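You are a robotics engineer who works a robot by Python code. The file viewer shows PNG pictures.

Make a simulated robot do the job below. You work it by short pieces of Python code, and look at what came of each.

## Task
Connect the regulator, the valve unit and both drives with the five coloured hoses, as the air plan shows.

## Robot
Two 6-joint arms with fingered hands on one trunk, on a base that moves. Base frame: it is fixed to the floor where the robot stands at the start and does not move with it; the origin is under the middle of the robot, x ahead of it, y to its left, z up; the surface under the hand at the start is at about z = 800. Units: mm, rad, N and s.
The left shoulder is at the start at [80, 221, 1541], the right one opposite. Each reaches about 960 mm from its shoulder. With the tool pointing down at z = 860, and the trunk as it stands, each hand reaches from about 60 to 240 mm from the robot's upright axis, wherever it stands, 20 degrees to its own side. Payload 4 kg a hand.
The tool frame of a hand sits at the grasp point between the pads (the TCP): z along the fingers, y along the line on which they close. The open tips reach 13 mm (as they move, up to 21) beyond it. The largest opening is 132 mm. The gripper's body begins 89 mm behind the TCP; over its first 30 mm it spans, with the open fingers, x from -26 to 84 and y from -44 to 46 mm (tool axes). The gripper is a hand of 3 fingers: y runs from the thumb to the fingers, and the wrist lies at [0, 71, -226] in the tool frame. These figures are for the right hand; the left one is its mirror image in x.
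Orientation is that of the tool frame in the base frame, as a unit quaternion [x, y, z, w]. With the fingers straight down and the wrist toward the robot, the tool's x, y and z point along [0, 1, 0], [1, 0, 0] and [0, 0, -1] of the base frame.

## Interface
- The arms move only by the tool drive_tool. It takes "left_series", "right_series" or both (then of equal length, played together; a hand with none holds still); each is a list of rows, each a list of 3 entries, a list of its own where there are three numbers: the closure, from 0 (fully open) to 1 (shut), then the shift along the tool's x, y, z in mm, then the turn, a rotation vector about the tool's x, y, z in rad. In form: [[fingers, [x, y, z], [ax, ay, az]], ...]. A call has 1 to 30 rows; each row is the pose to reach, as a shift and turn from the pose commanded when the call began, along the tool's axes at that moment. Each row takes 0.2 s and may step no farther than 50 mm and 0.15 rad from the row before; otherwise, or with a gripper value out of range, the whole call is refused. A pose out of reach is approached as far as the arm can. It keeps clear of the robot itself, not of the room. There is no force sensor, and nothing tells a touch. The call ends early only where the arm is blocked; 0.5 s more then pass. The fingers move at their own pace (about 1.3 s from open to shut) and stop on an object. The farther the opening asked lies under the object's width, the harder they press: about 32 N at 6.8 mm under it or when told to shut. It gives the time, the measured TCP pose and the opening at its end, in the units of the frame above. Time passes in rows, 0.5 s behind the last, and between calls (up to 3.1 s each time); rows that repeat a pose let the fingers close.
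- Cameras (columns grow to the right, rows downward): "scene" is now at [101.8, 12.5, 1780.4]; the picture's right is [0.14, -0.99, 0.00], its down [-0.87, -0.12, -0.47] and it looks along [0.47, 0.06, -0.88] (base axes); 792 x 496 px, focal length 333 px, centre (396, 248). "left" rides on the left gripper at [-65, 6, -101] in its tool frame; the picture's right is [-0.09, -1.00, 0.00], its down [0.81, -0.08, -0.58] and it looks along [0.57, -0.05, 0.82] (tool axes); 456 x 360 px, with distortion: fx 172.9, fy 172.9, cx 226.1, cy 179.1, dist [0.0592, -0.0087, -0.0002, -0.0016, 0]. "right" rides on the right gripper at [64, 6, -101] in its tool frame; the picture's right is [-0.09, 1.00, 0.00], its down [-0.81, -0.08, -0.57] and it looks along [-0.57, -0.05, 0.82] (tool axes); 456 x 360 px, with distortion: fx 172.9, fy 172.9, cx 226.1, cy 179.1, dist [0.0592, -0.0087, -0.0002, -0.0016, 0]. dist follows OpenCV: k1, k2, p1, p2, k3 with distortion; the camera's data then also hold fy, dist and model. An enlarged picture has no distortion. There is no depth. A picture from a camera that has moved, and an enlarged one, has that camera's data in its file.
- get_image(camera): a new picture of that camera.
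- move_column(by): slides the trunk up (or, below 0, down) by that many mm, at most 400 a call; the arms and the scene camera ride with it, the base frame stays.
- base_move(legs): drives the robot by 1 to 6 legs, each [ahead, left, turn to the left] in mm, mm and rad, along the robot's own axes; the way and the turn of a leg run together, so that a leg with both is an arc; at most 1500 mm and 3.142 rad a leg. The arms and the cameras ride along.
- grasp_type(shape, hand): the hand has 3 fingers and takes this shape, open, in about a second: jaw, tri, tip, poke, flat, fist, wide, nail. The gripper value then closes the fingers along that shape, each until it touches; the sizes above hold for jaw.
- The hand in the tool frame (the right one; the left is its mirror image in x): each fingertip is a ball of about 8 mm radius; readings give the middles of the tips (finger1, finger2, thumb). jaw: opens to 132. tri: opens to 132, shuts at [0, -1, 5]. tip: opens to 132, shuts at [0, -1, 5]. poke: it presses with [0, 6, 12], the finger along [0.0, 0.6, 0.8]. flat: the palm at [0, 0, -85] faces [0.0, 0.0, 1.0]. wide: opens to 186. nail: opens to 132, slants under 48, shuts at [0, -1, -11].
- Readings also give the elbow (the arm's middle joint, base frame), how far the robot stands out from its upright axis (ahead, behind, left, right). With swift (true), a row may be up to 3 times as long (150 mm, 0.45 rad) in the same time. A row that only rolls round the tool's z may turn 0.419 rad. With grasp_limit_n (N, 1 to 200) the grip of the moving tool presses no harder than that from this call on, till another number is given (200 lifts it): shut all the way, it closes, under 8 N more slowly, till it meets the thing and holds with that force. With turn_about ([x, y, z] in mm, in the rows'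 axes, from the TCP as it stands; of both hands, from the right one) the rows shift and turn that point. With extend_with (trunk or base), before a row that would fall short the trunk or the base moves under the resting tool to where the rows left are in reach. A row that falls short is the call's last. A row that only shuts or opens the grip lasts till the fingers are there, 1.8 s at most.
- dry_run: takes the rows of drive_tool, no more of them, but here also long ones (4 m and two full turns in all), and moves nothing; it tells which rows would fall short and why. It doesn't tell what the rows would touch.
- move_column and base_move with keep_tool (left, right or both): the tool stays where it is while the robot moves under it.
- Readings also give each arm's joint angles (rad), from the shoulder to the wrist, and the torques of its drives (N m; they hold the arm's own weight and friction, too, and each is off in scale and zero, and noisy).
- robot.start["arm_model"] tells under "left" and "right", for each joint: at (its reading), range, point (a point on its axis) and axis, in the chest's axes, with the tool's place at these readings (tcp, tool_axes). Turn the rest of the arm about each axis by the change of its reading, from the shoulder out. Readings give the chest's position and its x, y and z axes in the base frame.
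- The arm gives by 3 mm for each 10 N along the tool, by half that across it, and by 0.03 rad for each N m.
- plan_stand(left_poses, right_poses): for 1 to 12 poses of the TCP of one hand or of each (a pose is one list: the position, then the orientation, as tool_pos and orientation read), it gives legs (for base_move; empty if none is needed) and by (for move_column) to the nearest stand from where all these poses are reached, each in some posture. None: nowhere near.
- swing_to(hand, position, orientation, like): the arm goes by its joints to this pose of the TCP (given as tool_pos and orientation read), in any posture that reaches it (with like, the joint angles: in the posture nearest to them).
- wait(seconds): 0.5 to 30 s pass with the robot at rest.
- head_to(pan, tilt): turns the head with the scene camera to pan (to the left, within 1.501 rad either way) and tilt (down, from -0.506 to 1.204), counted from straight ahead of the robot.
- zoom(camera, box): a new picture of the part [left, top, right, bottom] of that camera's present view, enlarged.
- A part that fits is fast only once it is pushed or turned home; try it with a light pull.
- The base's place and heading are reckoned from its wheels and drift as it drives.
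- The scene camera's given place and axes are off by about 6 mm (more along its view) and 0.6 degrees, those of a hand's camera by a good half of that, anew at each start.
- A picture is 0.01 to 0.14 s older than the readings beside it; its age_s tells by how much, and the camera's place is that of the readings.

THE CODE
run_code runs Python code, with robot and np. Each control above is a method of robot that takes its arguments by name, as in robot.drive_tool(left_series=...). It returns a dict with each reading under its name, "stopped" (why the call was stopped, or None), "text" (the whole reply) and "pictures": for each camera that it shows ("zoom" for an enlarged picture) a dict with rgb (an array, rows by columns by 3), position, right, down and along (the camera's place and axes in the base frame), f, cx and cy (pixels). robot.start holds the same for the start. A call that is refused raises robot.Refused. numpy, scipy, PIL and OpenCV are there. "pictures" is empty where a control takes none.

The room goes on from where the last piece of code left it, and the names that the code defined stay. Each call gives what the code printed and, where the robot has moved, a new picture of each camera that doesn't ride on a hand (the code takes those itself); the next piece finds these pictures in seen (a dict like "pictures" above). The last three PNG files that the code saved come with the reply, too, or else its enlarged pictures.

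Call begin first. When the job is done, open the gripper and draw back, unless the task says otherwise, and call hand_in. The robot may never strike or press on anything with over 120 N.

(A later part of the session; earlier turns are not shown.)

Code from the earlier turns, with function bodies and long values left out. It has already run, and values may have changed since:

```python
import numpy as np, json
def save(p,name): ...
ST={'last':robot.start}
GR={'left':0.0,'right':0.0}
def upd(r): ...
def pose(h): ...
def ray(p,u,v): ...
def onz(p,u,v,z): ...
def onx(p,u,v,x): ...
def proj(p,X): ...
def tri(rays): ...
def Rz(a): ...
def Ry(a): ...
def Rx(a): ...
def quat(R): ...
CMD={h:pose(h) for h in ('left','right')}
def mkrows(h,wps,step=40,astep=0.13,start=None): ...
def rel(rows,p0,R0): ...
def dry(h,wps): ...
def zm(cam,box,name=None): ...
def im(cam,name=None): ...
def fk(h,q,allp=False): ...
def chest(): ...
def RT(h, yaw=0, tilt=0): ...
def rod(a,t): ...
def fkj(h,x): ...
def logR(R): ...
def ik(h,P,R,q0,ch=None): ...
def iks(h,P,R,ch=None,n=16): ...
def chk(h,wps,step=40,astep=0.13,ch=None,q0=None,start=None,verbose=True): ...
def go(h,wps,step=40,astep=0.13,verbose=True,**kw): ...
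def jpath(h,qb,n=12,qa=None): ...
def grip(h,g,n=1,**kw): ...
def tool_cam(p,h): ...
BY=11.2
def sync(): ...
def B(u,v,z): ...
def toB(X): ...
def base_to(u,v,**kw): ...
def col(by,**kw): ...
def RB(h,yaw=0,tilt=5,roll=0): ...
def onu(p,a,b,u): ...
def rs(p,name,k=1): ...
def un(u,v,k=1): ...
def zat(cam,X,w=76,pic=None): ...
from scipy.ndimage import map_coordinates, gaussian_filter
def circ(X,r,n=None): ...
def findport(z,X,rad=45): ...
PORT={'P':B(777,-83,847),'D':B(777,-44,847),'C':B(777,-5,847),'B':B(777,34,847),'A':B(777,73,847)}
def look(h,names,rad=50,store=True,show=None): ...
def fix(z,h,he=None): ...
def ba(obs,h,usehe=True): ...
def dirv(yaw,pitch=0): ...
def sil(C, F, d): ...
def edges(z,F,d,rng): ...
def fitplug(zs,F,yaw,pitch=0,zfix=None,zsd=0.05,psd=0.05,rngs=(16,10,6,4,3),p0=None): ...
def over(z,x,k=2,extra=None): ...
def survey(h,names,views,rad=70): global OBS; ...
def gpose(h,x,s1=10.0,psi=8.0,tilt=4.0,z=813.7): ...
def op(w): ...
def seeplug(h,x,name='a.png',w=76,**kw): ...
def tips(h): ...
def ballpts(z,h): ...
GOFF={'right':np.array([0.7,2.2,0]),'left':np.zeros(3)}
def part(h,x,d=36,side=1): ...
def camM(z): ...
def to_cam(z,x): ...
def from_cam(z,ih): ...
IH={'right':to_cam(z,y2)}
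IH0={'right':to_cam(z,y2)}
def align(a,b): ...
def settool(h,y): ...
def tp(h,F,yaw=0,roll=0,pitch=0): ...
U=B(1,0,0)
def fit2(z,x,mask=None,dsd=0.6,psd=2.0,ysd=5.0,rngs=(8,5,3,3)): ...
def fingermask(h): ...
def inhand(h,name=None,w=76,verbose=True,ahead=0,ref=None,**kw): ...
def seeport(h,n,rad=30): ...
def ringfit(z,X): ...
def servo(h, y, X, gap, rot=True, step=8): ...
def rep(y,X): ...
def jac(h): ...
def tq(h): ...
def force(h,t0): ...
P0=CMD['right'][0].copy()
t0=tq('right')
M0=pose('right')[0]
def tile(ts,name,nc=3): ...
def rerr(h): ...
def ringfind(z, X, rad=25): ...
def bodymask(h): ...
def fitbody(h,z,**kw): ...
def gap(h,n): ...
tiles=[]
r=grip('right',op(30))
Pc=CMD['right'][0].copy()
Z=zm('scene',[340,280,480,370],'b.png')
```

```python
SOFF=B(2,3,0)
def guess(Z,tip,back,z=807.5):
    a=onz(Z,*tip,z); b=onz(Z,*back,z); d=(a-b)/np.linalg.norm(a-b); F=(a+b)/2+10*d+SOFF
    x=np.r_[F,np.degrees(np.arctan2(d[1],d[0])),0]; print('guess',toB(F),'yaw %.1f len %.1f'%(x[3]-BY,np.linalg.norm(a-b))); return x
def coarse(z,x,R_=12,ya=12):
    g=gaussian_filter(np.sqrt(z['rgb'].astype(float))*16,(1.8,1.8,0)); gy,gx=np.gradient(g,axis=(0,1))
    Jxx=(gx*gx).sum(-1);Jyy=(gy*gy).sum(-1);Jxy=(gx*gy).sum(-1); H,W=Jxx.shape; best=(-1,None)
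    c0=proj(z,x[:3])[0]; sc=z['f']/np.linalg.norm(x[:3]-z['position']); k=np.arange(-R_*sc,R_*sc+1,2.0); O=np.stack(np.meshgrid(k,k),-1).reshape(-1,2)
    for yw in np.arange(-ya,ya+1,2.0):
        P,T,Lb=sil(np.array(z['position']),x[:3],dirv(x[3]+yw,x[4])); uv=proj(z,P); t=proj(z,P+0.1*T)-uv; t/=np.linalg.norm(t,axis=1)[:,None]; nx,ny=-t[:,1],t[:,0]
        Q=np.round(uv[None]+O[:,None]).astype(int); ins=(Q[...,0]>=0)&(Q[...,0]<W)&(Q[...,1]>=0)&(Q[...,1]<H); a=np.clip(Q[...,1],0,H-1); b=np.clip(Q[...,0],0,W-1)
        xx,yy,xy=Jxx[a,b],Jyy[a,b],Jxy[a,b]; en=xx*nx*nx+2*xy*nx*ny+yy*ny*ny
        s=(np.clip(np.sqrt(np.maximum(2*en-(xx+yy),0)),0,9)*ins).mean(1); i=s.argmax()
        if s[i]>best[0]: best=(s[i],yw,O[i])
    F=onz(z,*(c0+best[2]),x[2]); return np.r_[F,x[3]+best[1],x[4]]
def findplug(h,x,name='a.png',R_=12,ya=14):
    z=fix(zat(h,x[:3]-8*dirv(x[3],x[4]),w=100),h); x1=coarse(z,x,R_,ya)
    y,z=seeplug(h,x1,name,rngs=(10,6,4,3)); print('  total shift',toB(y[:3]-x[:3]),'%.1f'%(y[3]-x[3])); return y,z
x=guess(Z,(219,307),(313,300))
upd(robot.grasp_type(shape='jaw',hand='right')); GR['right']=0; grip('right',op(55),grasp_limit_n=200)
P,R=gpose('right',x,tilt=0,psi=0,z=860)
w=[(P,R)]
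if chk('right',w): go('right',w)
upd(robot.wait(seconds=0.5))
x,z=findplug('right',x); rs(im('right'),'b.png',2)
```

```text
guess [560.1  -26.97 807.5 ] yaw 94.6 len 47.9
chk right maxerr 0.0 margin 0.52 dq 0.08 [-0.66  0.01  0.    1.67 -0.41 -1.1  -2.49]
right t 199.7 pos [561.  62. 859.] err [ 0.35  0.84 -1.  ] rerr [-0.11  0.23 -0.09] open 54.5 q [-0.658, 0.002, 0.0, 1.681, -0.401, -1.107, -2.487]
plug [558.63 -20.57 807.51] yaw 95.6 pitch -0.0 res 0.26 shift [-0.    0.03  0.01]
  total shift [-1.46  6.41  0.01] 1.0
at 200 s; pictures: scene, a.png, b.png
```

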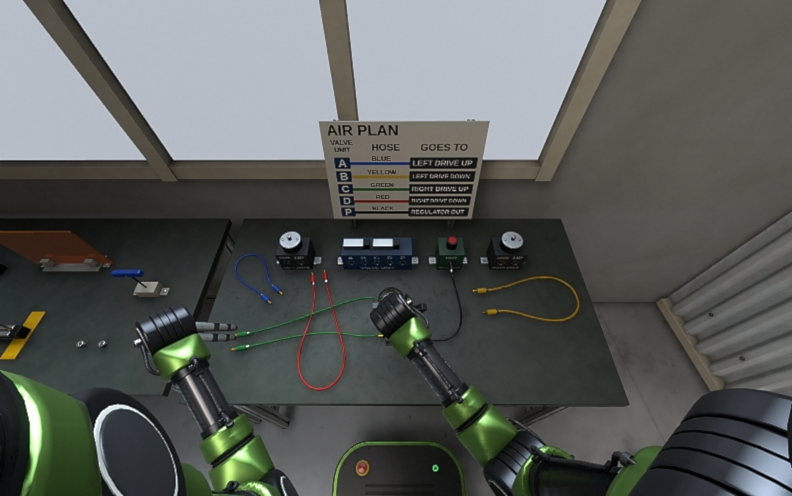

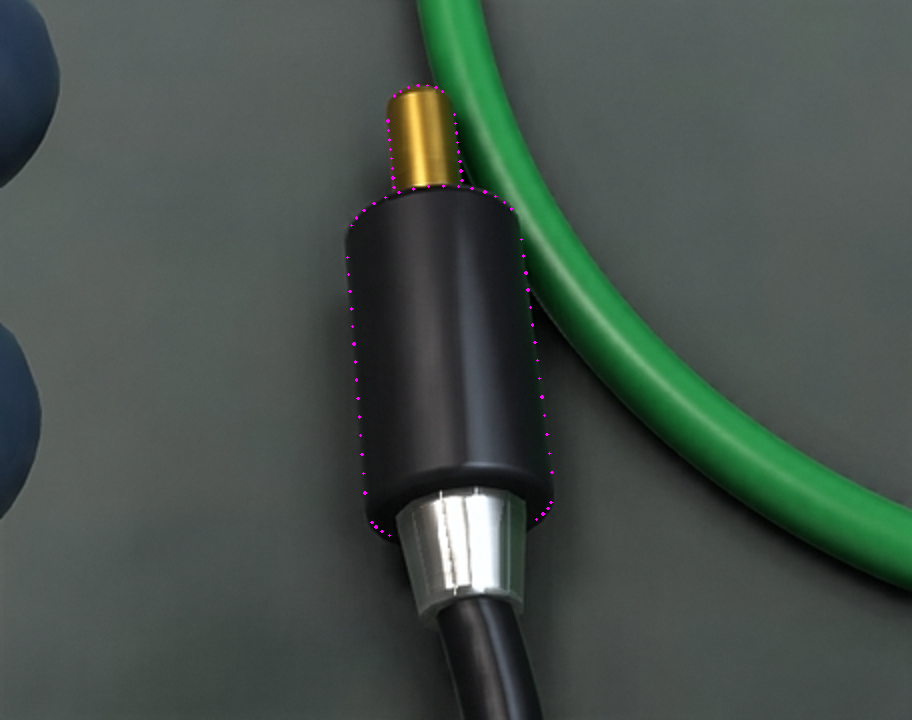

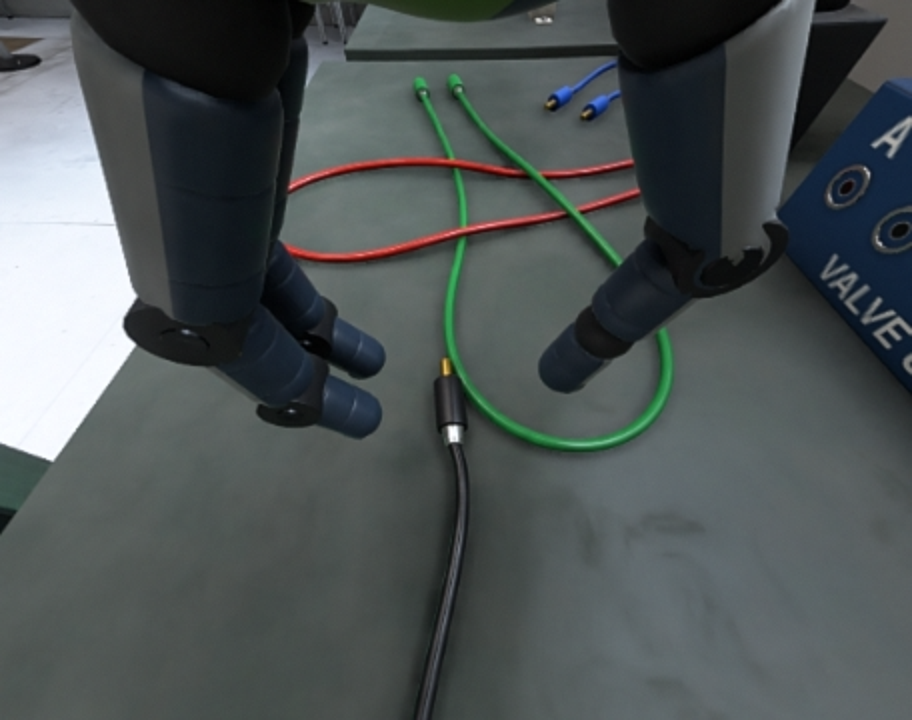

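```python
SOFF=B(1,8,0)
P,R=gpose('right',x,tilt=0,psi=0,z=815,s1=17); P=P+R@[0,2.5,0]
go('right',[(P+[0,0,20],R,op(20))]); go('right',[(P,R)],step=6)
go('right',[(P+R@[0,40,0],R)],step=6)
go('right',[(P+R@[0,36,0],R,op(26)),(P+R@[0,36,0]+[0,0,45],R)],step=10)
grip('right',op(55)); upd(robot.wait(seconds=0.5))
x1=x.copy(); x1[:3]+=R@[0,30,0]
x,z=findplug('right',x1); rs(im('right'),'b.png',2)
```

```text
right t 201.0 pos [560.   60.2 836.1] err [2.03 0.36 1.1 ] rerr [0.02 0.41 0.05] open 25.5 q [-0.654, -0.005, 0.0, 1.616, -0.403, -1.033, -2.477]
right t 202.3 pos [560.2  59.9 817.9] err [2.23 0.06 2.9 ] rerr [0.11 0.34 0.05] open 21.7 q [-0.654, 0.0, 0.0, 1.559, -0.419, -0.983, -2.449]
right t 204.1 pos [520.6  49.9 817.2] err [0.93 1.61 2.2 ] rerr [ 0.04  0.25 -0.11] open 20.2 q [-0.716, -0.089, 0.0, 1.649, -0.452, -1.012, -2.384]
right t 205.8 pos [523.2  50.3 860.6] err [-0.3   0.86  0.6 ] rerr [0.04 0.25 0.05] open 26.6 q [-0.71, -0.089, 0.0, 1.778, -0.419, -1.127, -2.454]
plug [516.55 -30.08 807.5 ] yaw 113.7 pitch -0.0 res 0.40 shift [-0.38 -0.28 -0.01]
  total shift [-12.22  -6.59  -0.01] 18.1
at 207 s; pictures: scene, a.png, b.png
```

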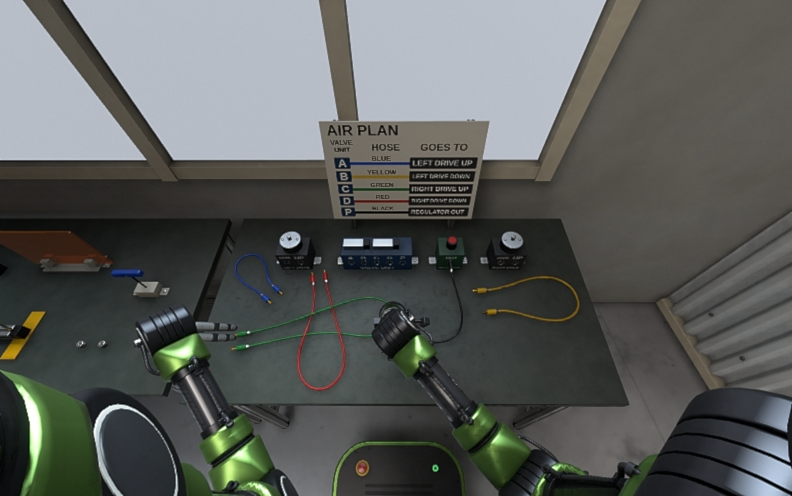

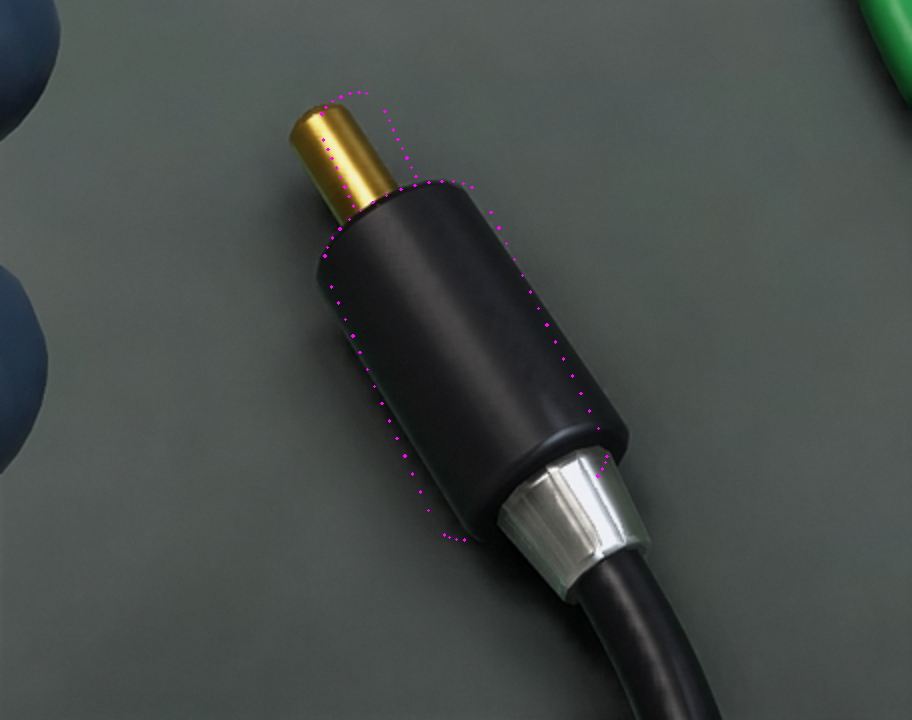

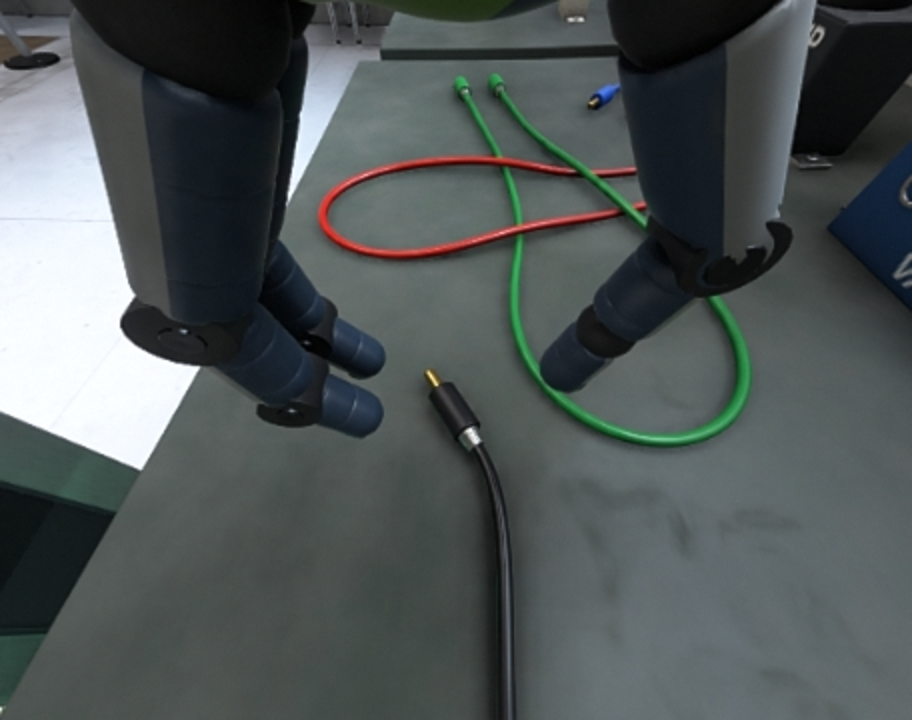

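```python
x,z=findplug('right',x,ya=20)
GOFF['right']=np.array([0.3,3.6,0])
P,R=gpose('right',x,tilt=0,z=797); chk('right',[(P+[0,0,50],R),(P,R)])
```

```text
plug [515.48 -30.65 807.51] yaw 121.1 pitch -0.0 res 0.30 shift [ 0.16 -0.31  0.01]
  total shift [-1.07 -0.57  0.01] 7.4
chk right maxerr 75.8 margin 0.00 dq 0.16 [-0.61 -0.08  0.    1.58  0.06 -0.81 -3.  ]
at 207 s; pictures: a.png
```

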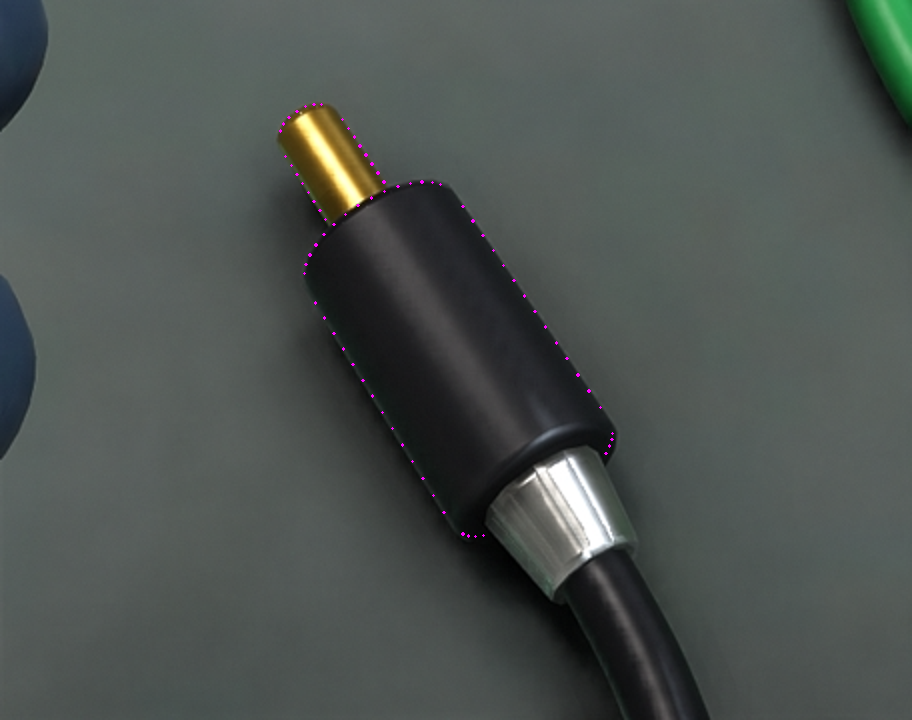

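```python
cp,cR=chest()
for dv_ in (-80,-110,-140):
    print(dv_,ik('right',P,R,[-0.8,0,0,1.5,0,-0.9,-2.8],(cp+B(0,dv_,0),cR)))
go('right',[(CMD['right'][0]+[0,0,15],None)])
base_to(110,-180)
def hover(h,x,z=850,w=55,psi=8):
    P,R=gpose(h,x,tilt=0,z=z,psi=psi); wp=[(P,R,op(w))]
    assert chk(h,wp); go(h,wp); upd(robot.wait(seconds=0.5))
hover('right',x)
x,z=findplug('right',x)
```

```text
-80 (array([-0.77,  0.06,  0.  ,  1.43, -0.08, -0.79, -3.  ]), np.float64(3.509611960059405), 0.0)
-110 (array([-0.82,  0.12,  0.  ,  1.35, -0.13, -0.78, -2.94]), np.float64(5.1015325101509466e-05), 0.062374620121044444)
-140 (array([-0.87,  0.18,  0.  ,  1.27, -0.17, -0.77, -2.87]), np.float64(0.0002426966831242946), 0.13095135928246204)
right t 207.9 pos [523.5  50.8 875.5] err [-0.    1.36  0.5 ] rerr [0.04 0.25 0.05] open 55.6 q [-0.712, -0.087, 0.0, 1.822, -0.412, -1.169, -2.471]
base None [140.0, -148.5, 0.194] [ 108.49 -172.86    0.  ] 209.9 head pan, tilt: [0.0, 0.951]
chk right maxerr 0.0 margin 0.03 dq 0.12 [-0.82  0.09  0.    1.55 -0.11 -0.95 -2.97]
right t 211.5 pos [526.4  54.4 850.1] err [ 0.83 -1.55  0.1 ] rerr [0.08 0.22 0.1 ] open 55.6 q [-0.817, 0.08, 0.0, 1.562, -0.101, -0.948, -2.978]
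plug [514.33 -27.54 807.51] yaw 121.1 pitch -0.0 res 0.25 shift [ 0.08 -0.25  0.  ]
  total shift [-1.15  3.11  0.  ] 0.1
at 212 s; pictures: scene, a.png
```

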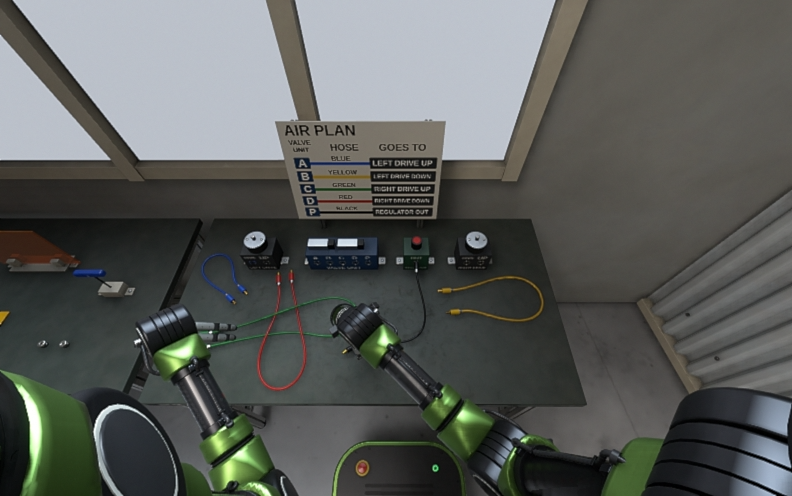

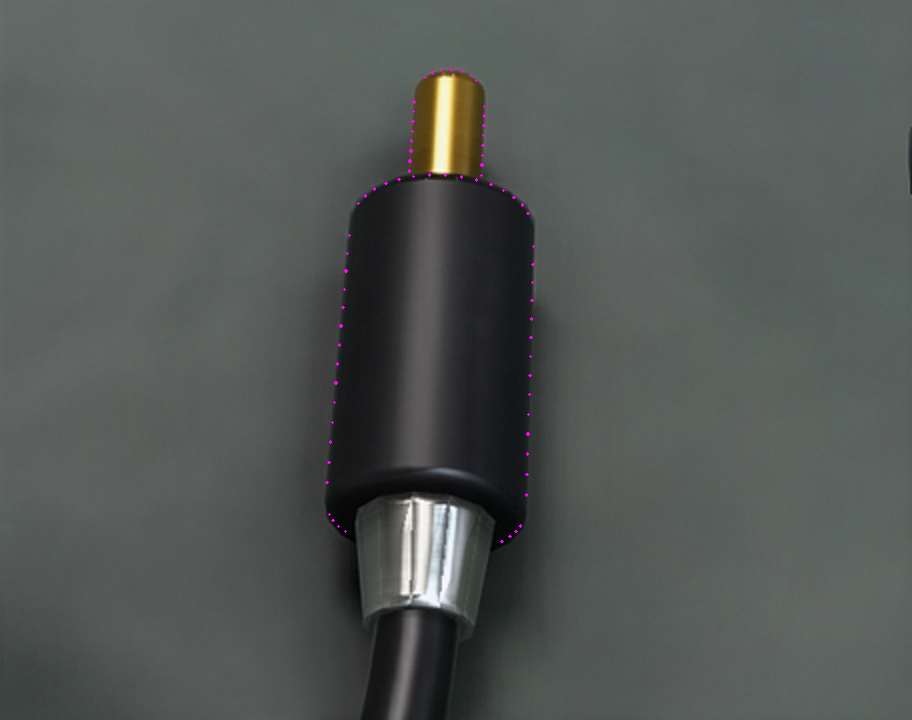

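```python
REF={'right':(np.array([-1.2,21.0,124.4]),IH0['right'][1].copy())}
def pick(h,x,zt=796.5,w=26,close=True):
    if ST['last'][h+'_shape']!='nail':
        upd(robot.grasp_type(shape='nail',hand=h)); GR[h]=0
    grip(h,op(w+2),grasp_limit_n=200)
    P,R=gpose(h,x,tilt=0,z=zt); P=P+R@GOFF[h]
    assert chk(h,[(P+[0,0,22],R),(P,R)],verbose=False)
    go(h,[(P+[0,0,22],R)],verbose=False,step=15)
    for dz,nz in ((22,8),(8,3.5)):
        upd(robot.wait(seconds=0.5))
        z=fix(zat(h,x[:3]-8*dirv(x[3]),w=84),h); x,res=fitplug([z],x[:3],x[3],0,zfix=807.5,rngs=(14,8,5,3))
        t=from_cam(z,REF[h]); d=x[:3]-t[:3]; print(' dz',dz,'offset',R.T@d,'yaw diff %.1f res %.2f'%(x[3]-t[3],res))
        if np.linalg.norm(d[:2])<6: P[:2]+=d[:2]
        else: print('big offset'); over(z,x).save('a.png'); return None
        go(h,[(P+[0,0,dz],R),(P+[0,0,nz],R)],verbose=False,step=5)
    t0=tq(h); go(h,[(P,R)],verbose=False,step=2); upd(robot.wait(seconds=0.5)); print(' touch',force(h,t0),pose(h)[0][2])
    z=zat(h,x[:3]-12*dirv(x[3]),w=100); T=[np.rot90(z['rgb'],2)]
    if close:
        r=grip(h,1.0,grasp_limit_n=5); upd(robot.wait(seconds=0.5))
        go(h,[(P+[0,0,32],R)],step=8,verbose=False)
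        IH[h]=REF[h]; y,z=inhand(h,rngs=(16,10,6,3,3),ysd=8); T.append(np.array(over(z,y,1)))
        grip(h,1.0,n=2,grasp_limit_n=10); r=grip(h,1.0,n=3,grasp_limit_n=16)
        y,z=inhand(h); T.append(np.array(over(z,y,1))); settool(h,y); print(' opening',r[h+'_opening'],r[h+'_fingertips'])
    tile(T,'a.png'); return x
pick('right',x);
```

```text
dz 22 offset [-1.4  -3.08 21.58] yaw diff -1.3 res 0.30
 dz 8 offset [ 1.41 -0.16  6.77] yaw diff -1.4 res 0.25
 touch [-3.32 -2.13 -2.14] 798.9
inhand F_cam [ -1.29  20.34 124.27] tool [-20.07  -5.05 -11.05] dir [-0.993, -0.12, 0.014] | B [515.2  -27.44 837.67] yaw 122.2 pitch -0.5 res 0.44 n 50
inhand F_cam [ -0.53  20.33 123.94] tool [-19.92  -4.29 -11.31] dir [-0.994, -0.108, 0.016] | B [514.94 -27.88 838.03] yaw 122.9 pitch -0.6 res 0.37 n 47
 opening 9.1 [[12.1, 11.9, -10.8], [-12.2, 12.8, -10.8], [0.7, -12.0, -12.7]]
at 225 s; pictures: scene, a.png
```

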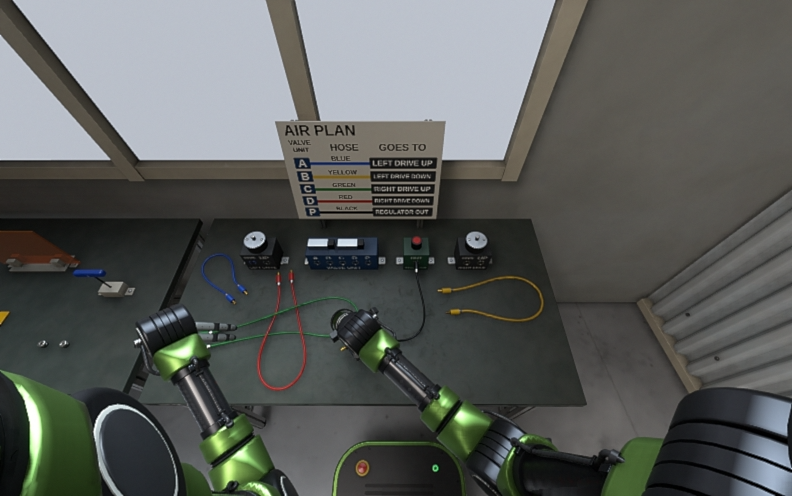

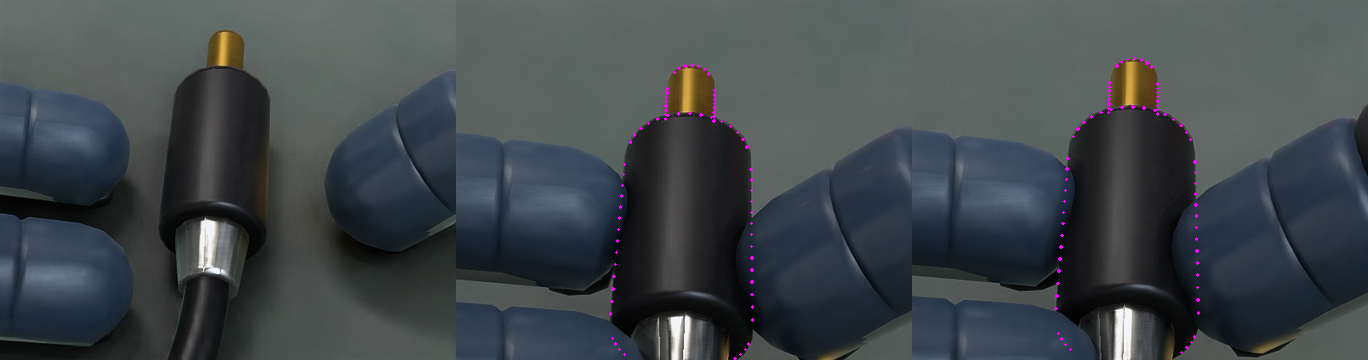

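```python
w=[tp('right',B(570,-50,870),80),tp('right',B(620,-70,870),55)]
assert chk('right',w); go('right',w,step=20,astep=0.08)
base_to(110,0,keep_tool='right')
w=[tp('right',PORT['P']-60*U+[0,0,8],0),tp('right',PORT['P']-45*U,0)]
assert chk('right',w); go('right',w,step=20,astep=0.08); upd(robot.wait(seconds=0.5))
y,z=inhand('right','a.png'); X,zp,c,ok=seeport('right','P',rad=70); print(toB(ringfind(zp,X)[0]))
rs(im('right'),'b.png',2)
```

```text
chk right maxerr 0.0 margin 0.20 dq 0.16 [-0.77  0.31  0.    1.28 -0.67 -1.38 -1.81]
right t 228.8 pos [611.4  31.7 856.3] err [-0.33 -2.54 -2.07] rerr [-0.04  0.2  -0.03] open 9.1 q [-0.764, 0.293, 0.0, 1.302, -0.668, -1.388, -1.81]
base None [112.2, 15.4, 0.196] [113.05  -6.69   0.  ] 233.0 head pan, tilt: [0.0, 0.951]
chk right maxerr 0.0 margin 0.35 dq 0.13 [-0.4   0.55  0.    0.84 -0.67 -1.6  -1.21]
right t 236.1 pos [712.2  63.7 836.3] err [-0.77  2.94  2.66] rerr [-0.01  0.21  0.35] open 9.1 q [-0.407, 0.525, 0.0, 0.88, -0.667, -1.616, -1.23]
inhand F_cam [ -0.47  20.34 123.41] tool [-20.54  -3.97 -10.77] dir [-0.995, -0.101, 0.024] | B [731.87 -78.83 845.82] yaw 0.7 pitch -0.7 res 0.68 n 45
port P near [776.72 -82.56 845.95] stored [776.28 -81.01 845.27] sc 22.7 r 3.89 res 0.04
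[777.69 -82.57 845.08]
at 237 s; pictures: scene, a.png, b.png
```

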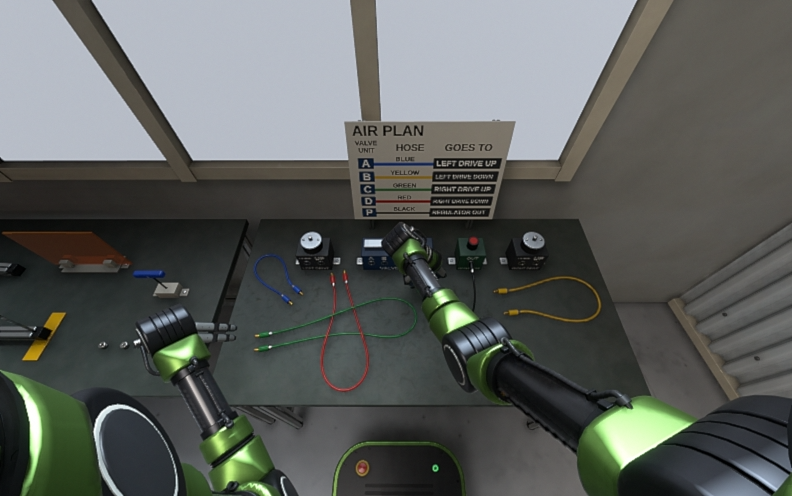

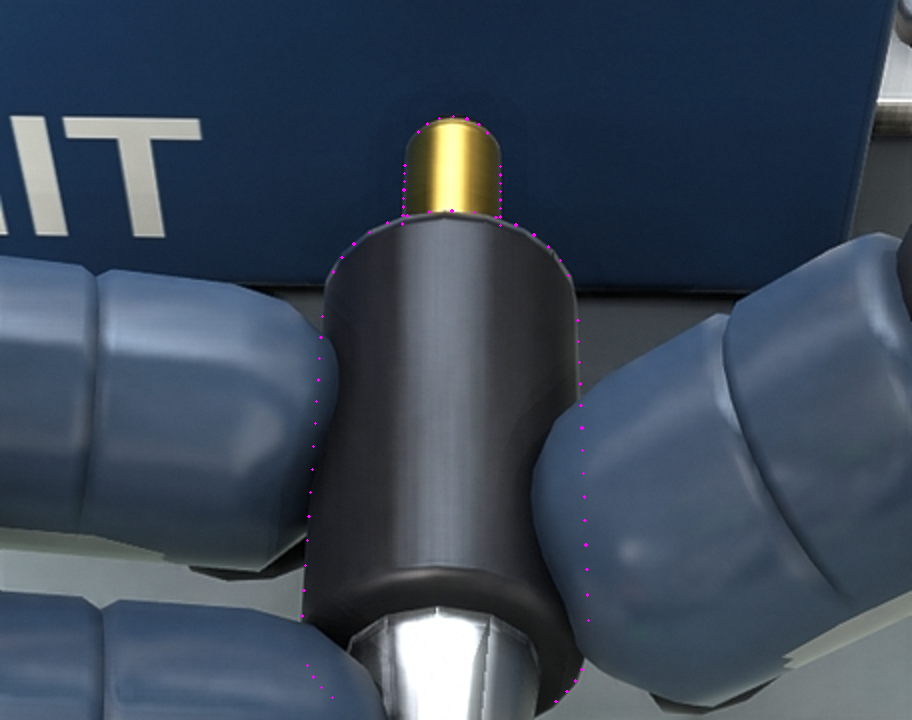

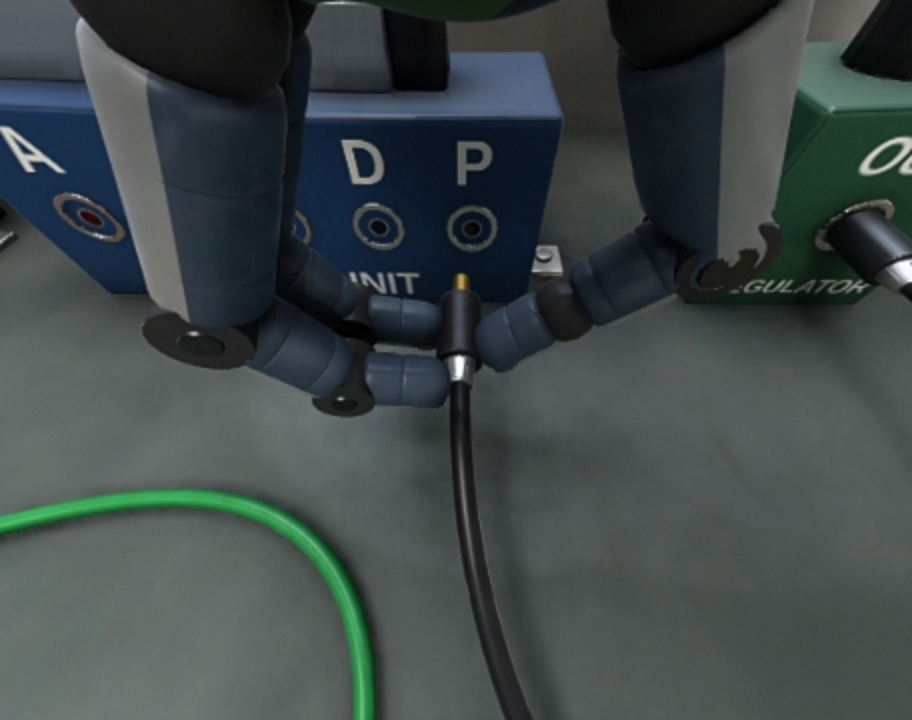

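```python
ANCH={'right':np.linalg.norm(REF['right'][0])}
def anch(h):
    F_,d=IH[h]; return (F_/np.linalg.norm(F_)*ANCH[h],d)
def portest(h,n,rad=40):
    z=fix(zat(h,PORT[n]),h); c,sc,r_,res=findport(z,PORT[n],rad); o,d=ray(z,*c)
    Xz=o+d*(845.4-o[2])/d[2]; Xr,e_,s_=ringfind(z,Xz); Xr=o+d*((Xr-o)@d)
    wgt=0.4 if np.linalg.norm(Xr-Xz)<4 else 0
    X=Xz*(1-wgt)+Xr*wgt
    print('  port',n,toB(X),'ring dz %.1f sc %.1f r %.2f res %.2f'%(Xr[2]-Xz[2],sc,r_,res))
    return X,(res<0.13 and sc>5)
def alignport(h,n):
    for it,g_ in enumerate((16,9,9,9)):
        y,z=inhand(h,ahead=8,ref=anch(h),dsd=0.3,verbose=(it==0)); X,ok=portest(h,n,rad=70 if it==0 else 30)
        if not ok: print('port not found'); over(z,y).save('a.png'); return None
        PORT[n]=X; e=rep(y,X)
        if it>=2 and abs(e[1])<0.5 and abs(e[2])<0.5: break
        servo(h,y,X,g_,rot=(it<2)); upd(robot.wait(seconds=0.5))
    else:
        y,z=inhand(h,ahead=8,ref=anch(h),dsd=0.3); X,ok=portest(h,n); e=rep(y,X)
    over(z,y).save('a.png'); return e
INS={}
def push(h,n,e,fmax=27):
    g0=-e[0]; P0=CMD[h][0]+g0*U-B(0,e[1],e[2])*0.7; tiles=[]
    go(h,[(P0-4*U,None)],verbose=False,step=3); upd(robot.wait(seconds=0.5)); t0=tq(h); INS.update(P0=P0,t0=t0,home=False)
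    for s in (0,3,6):
        go(h,[(P0+s*U,None)],verbose=False,step=2); upd(robot.wait(seconds=0.5)); F_=force(h,t0)
        g_,z,y=gap(h,n); print('  s',s,'F',F_,'gap %.1f'%g_)
    tiles.append(np.rot90(z['rgb'],2))
    if F_[0]>8 or g_>12:
        print('missed?'); tile(tiles,'b.png',1); go(h,[(P0-6*U,None)],verbose=False,step=3); return False
    grip(h,1.0,n=2,grasp_limit_n=22)
    for s in (10,14,17,19,21,23,25,27,29):
        go(h,[(P0+s*U,None)],verbose=False,step=2); upd(robot.wait(seconds=0.5)); F_=force(h,t0)
        g_,z,y=gap(h,n); print('  s',s,'F',F_,'gap %.1f'%g_,to_cam(z,y)[0])
        if g_<0.6 and s>14: INS['home']=True; break
        if F_[0]>fmax: break
    tiles.append(np.rot90(z['rgb'],2)); INS['s']=s
    if INS['home']:
        go(h,[(P0+(s+1.5)*U,None)],verbose=False,step=2); upd(robot.wait(seconds=0.5)); F_=force(h,t0); s0=s+1.5-F_[0]/1.85; INS['s0']=s0; print('  home F',F_,'neutral s %.1f'%s0)
        go(h,[(P0+(s0-4)*U,None)],verbose=False,step=4); upd(robot.wait(seconds=0.5)); F_=force(h,t0); g_,z,y=gap(h,n); print('  pull F',F_,'gap %.1f'%g_); tiles.append(np.rot90(z['rgb'],2))
        INS['home']=g_<0.6
        go(h,[(P0+s0*U,None)],verbose=False,step=4)
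    tile(tiles,'b.png'); return INS['home']
def release(h,w=30):
    grip(h,op(w)); Pc=CMD[h][0].copy()
    go(h,[(Pc-4*U,None),(Pc-4*U+[0,0,30],None),(Pc-40*U+[0,0,60],None)],step=10,verbose=False)
e=alignport('right','P')
if e is not None: print(push('right','P',e))
```

```text
inhand F_cam [ -0.4   20.59 124.51] tool [-21.38  -3.96 -10.01] dir [-0.994, -0.107, 0.022] | B [732.72 -78.72 845.07] yaw 0.4 pitch -0.6 res 0.55 n 44
  port P [777.68 -82.56 845.31] ring dz -0.2 sc 22.1 r 3.89 res 0.05
   tip-port (u,v,z) [-30.96   3.94  -0.38]
  port P [779.25 -83.27 846.15] ring dz 1.9 sc 21.7 r 3.94 res 0.05
   tip-port (u,v,z) [-18.24  -0.58   0.06]
  port P [778.41 -84.55 846.22] ring dz 2.1 sc 20.8 r 3.92 res 0.05
   tip-port (u,v,z) [-8.66  0.53  0.14]
  port P [778.21 -83.92 846.07] ring dz 1.7 sc 19.9 r 3.92 res 0.06
   tip-port (u,v,z) [-8.76 -0.75  0.24]
inhand F_cam [ -0.42  20.54 124.32] tool [-19.85  -3.79 -10.22] dir [-0.994, -0.104, 0.026] | B [754.98 -82.47 845.24] yaw 0.1 pitch -0.6 res 0.63 n 45
  port P [776.4  -83.27 845.54] ring dz 0.4 sc 17.8 r 3.89 res 0.05
   tip-port (u,v,z) [-7.42  0.82 -0.45]
  s 0 F [-0.82  0.51 -0.44] gap 14.1
  s 3 F [-0.64  0.35  0.88] gap 11.1
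  s 6 F [3.4  0.26 0.19] gap 9.5
  s 10 F [4.34 0.32 0.89] gap 5.9 [ -0.22  20.96 124.1 ]
  s 14 F [10.02  0.93 -0.26] gap 4.7 [ -0.46  20.93 124.19]
  s 17 F [13.38  0.5   0.53] gap 3.8 [  0.11  20.76 124.1 ]
  s 19 F [10.06 -0.19  0.36] gap -0.3 [ -0.01  20.78 124.2 ]
  home F [14.05 -0.26  0.87] neutral s 12.9
  pull F [-11.03   0.57   3.  ] gap 0.0
True
at 258 s; pictures: scene, a.png, b.png
```

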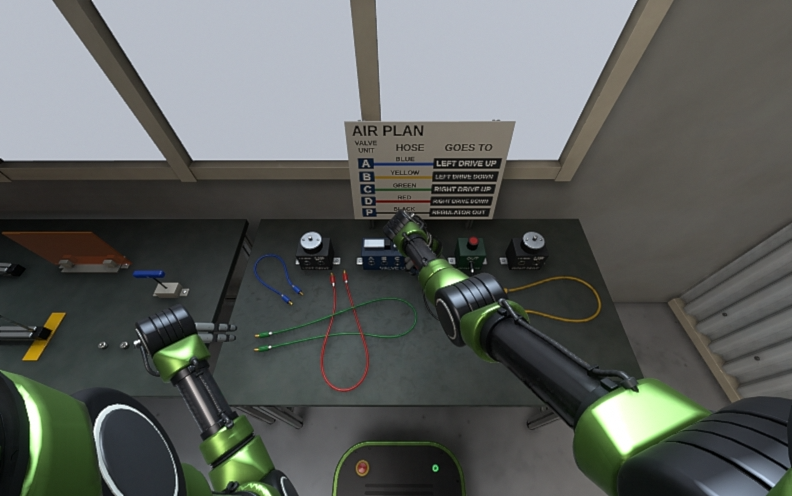

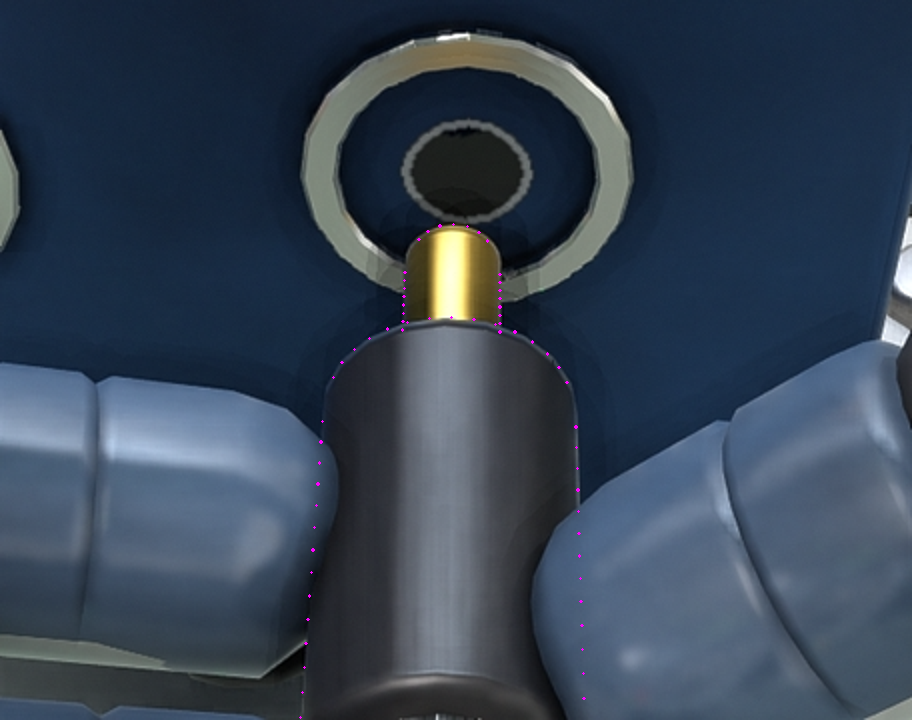

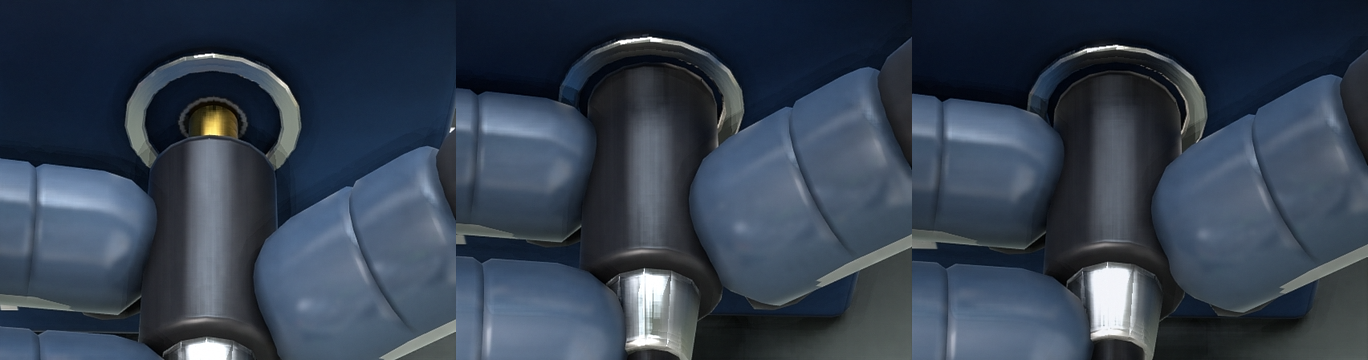

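```python
release('right')
w=[(B(600,-60,930),RB('right',50,0))]; assert chk('right',w); go('right',w)
w=[(CMD['left'][0]+B(-30,0,50),None)]; assert chk('left',w); go('left',w)
base_to(110,290)
S=im('scene'); Z=zm('scene',[330,230,480,370],'b.png')
```

```text
chk right maxerr 0.0 margin 0.26 dq 0.13 [-0.54  0.1   0.    1.76 -0.65 -1.59 -2.01]
right t 262.8 pos [601.5  58.5 931. ] err [1.27 0.82 1.  ] rerr [-0.14 -0.22 -0.02] open 29.6 q [-0.539, 0.101, 0.0, 1.772, -0.656, -1.595, -2.016]
chk left maxerr 0.0 margin 0.32 dq 0.08 [ 0.72 -0.19  0.    2.25 -0.33 -1.36 -2.2 ]
left t 264.4 pos [ 379.1  555.2 1002.9] err [ 0.03 -1.87  2.3 ] rerr [-0.11 -0.01 -0.02] open 132.2 q [0.719, -0.204, 0.0, 2.274, -0.326, -1.368, -2.21]
base None [50.6, 298.1, 0.199] [107.54 282.59   0.  ] 267.0 head pan, tilt: [0.0, 0.951]
at 267 s; pictures: scene, b.png
```

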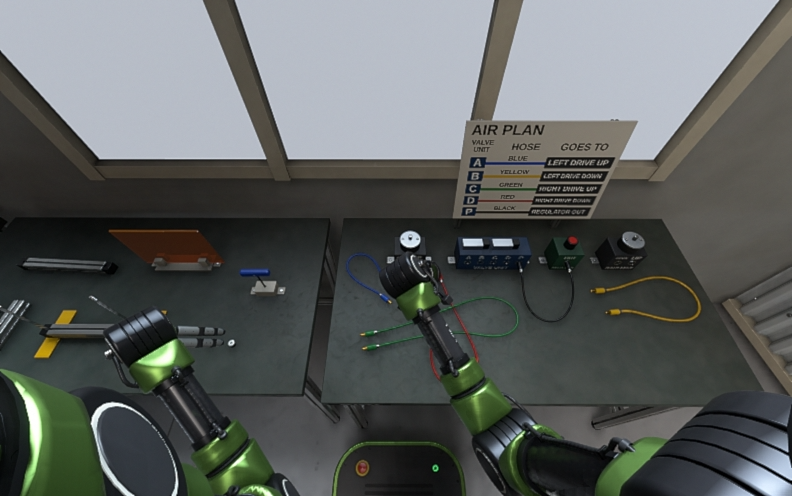

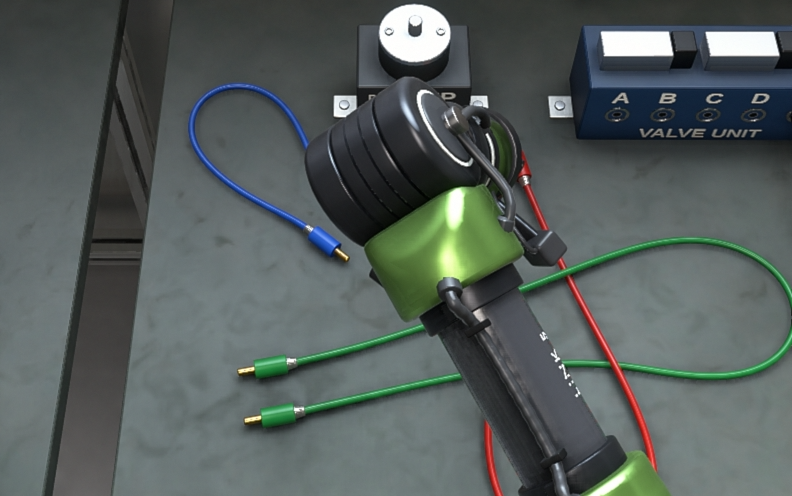

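```python
x=guess(Z,(238,374),(297,362)); xn=guess(Z,(245,421),(305,409))
upd(robot.grasp_type(shape='jaw',hand='right')); GR['right']=0; grip('right',op(55),grasp_limit_n=200)
hover('right',x,z=860,psi=0)
x,z=findplug('right',x)
def part(h,x,d=36,side=1,s1=2):
    P,R=gpose(h,x,tilt=0,psi=0,z=815.3,s1=s1); P=P+R@(GOFF[h]*[1,0.6,1])
    go(h,[(P+[0,0,25],R,op(22))],verbose=False); go(h,[(P,R)],step=6,verbose=False)
    n=9
    go(h,[(P+R@[0,side*d/2*i/n,0],R,op(22+d*i/n)) for i in range(1,n+1)],verbose=False)
    go(h,[(P+R@[0,side*(d/2-3),0],R),(P+R@[0,side*(d/2-3),0]+[0,0,45],R)],step=10); upd(robot.wait(seconds=0.5))
part('right',x)
x,z=findplug('right',x); rs(im('right'),'b.png',2)
```

```text
guess [560.02 381.8  807.5 ] yaw 102.3 len 47.4
guess [522.39 374.08 807.5 ] yaw 101.8 len 47.0
chk right maxerr 0.0 margin 0.47 dq 0.10 [-0.74  0.1   0.    1.57 -0.38 -1.07 -2.53]
right t 271.9 pos [484.  464.5 860.6] err [0.04 1.38 0.6 ] rerr [-0.29  0.19 -0.37] open 54.3 q [-0.74, 0.094, 0.0, 1.573, -0.382, -1.075, -2.525]
plug [561.97 385.01 807.51] yaw 100.8 pitch -0.0 res 0.47 shift [ 0.17 -0.07  0.01]
  total shift [1.95 3.21 0.01] -1.5
right t 279.3 pos [465.7 468.  860.5] err [-0.22  0.85  0.2 ] rerr [-0.13  0.22 -0.05] open 57.8 q [-0.782, 0.073, 0.0, 1.599, -0.415, -1.103, -2.464]
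plug [561.27 383.25 807.51] yaw 100.9 pitch -0.0 res 0.50 shift [-0.02 -0.09  0.  ]
  total shift [-0.7  -1.76  0.  ] 0.1
at 280 s; pictures: scene, a.png, b.png
```

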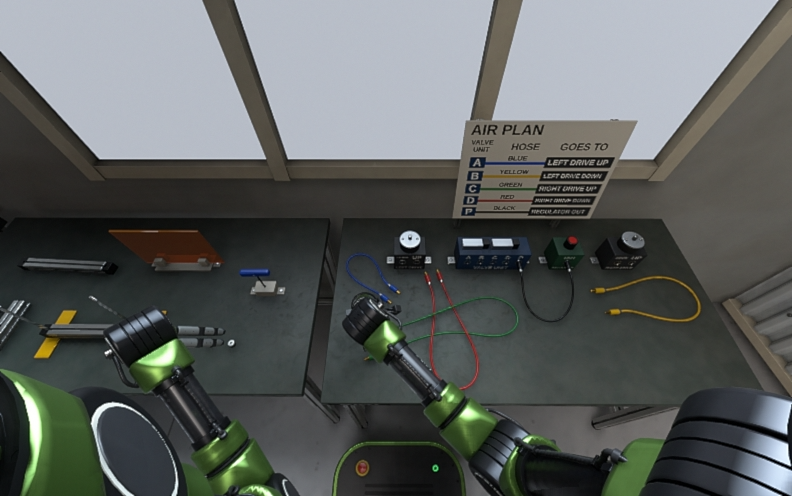

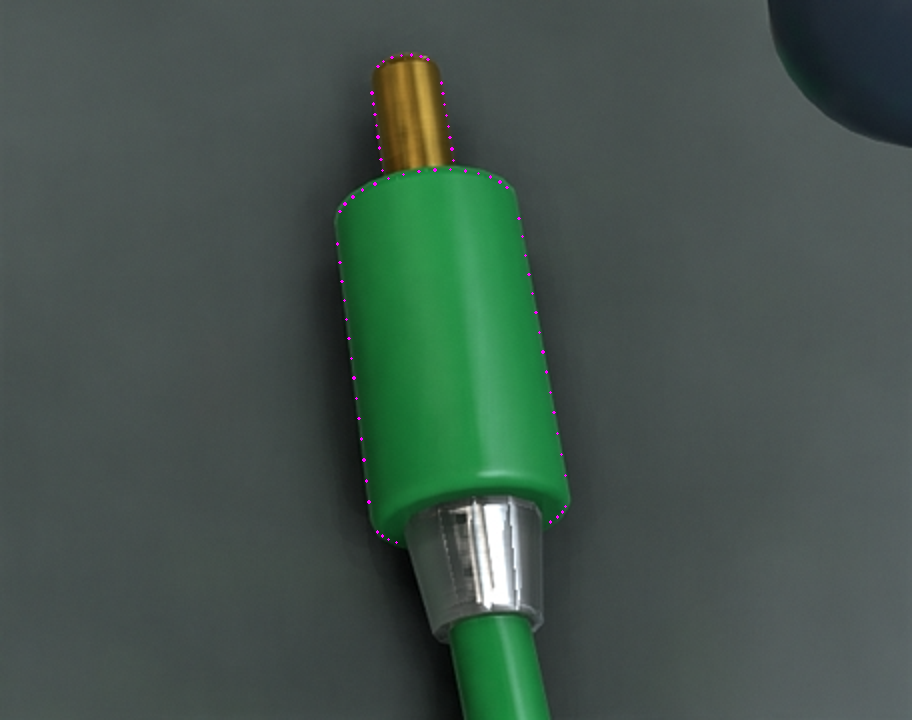

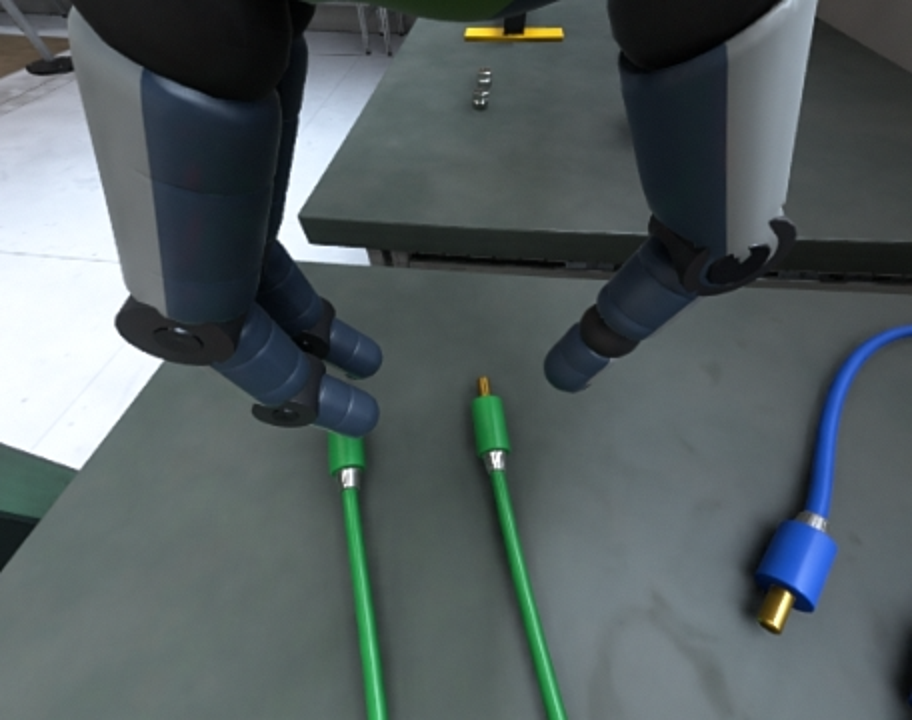

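```python
GOFF['right']=np.array([0.3,2.5,0])
pick('right',x);
```

```text
dz 22 offset [-0.67  1.34 21.29] yaw diff -1.0 res 0.47
 dz 8 offset [-2.27 -0.92  8.73] yaw diff -0.7 res 0.32
 touch [ 1.99  1.63 -7.54] 798.2
inhand F_cam [ -1.48  19.75 124.58] tool [-19.99  -7.6  -10.57] dir [-0.993, -0.114, 0.022] | B [562.98 385.05 838.58] yaw 102.2 pitch -0.9 res 0.55 n 54
inhand F_cam [ -0.86  19.84 124.38] tool [-20.06  -6.88 -10.7 ] dir [-0.995, -0.101, 0.021] | B [562.51 385.05 838.91] yaw 102.9 pitch -0.9 res 0.49 n 52
 opening 9.7 [[12.3, 12.0, -11.6], [-11.2, 12.6, -11.6], [0.6, -13.4, -12.5]]
at 294 s; pictures: scene, a.png
```

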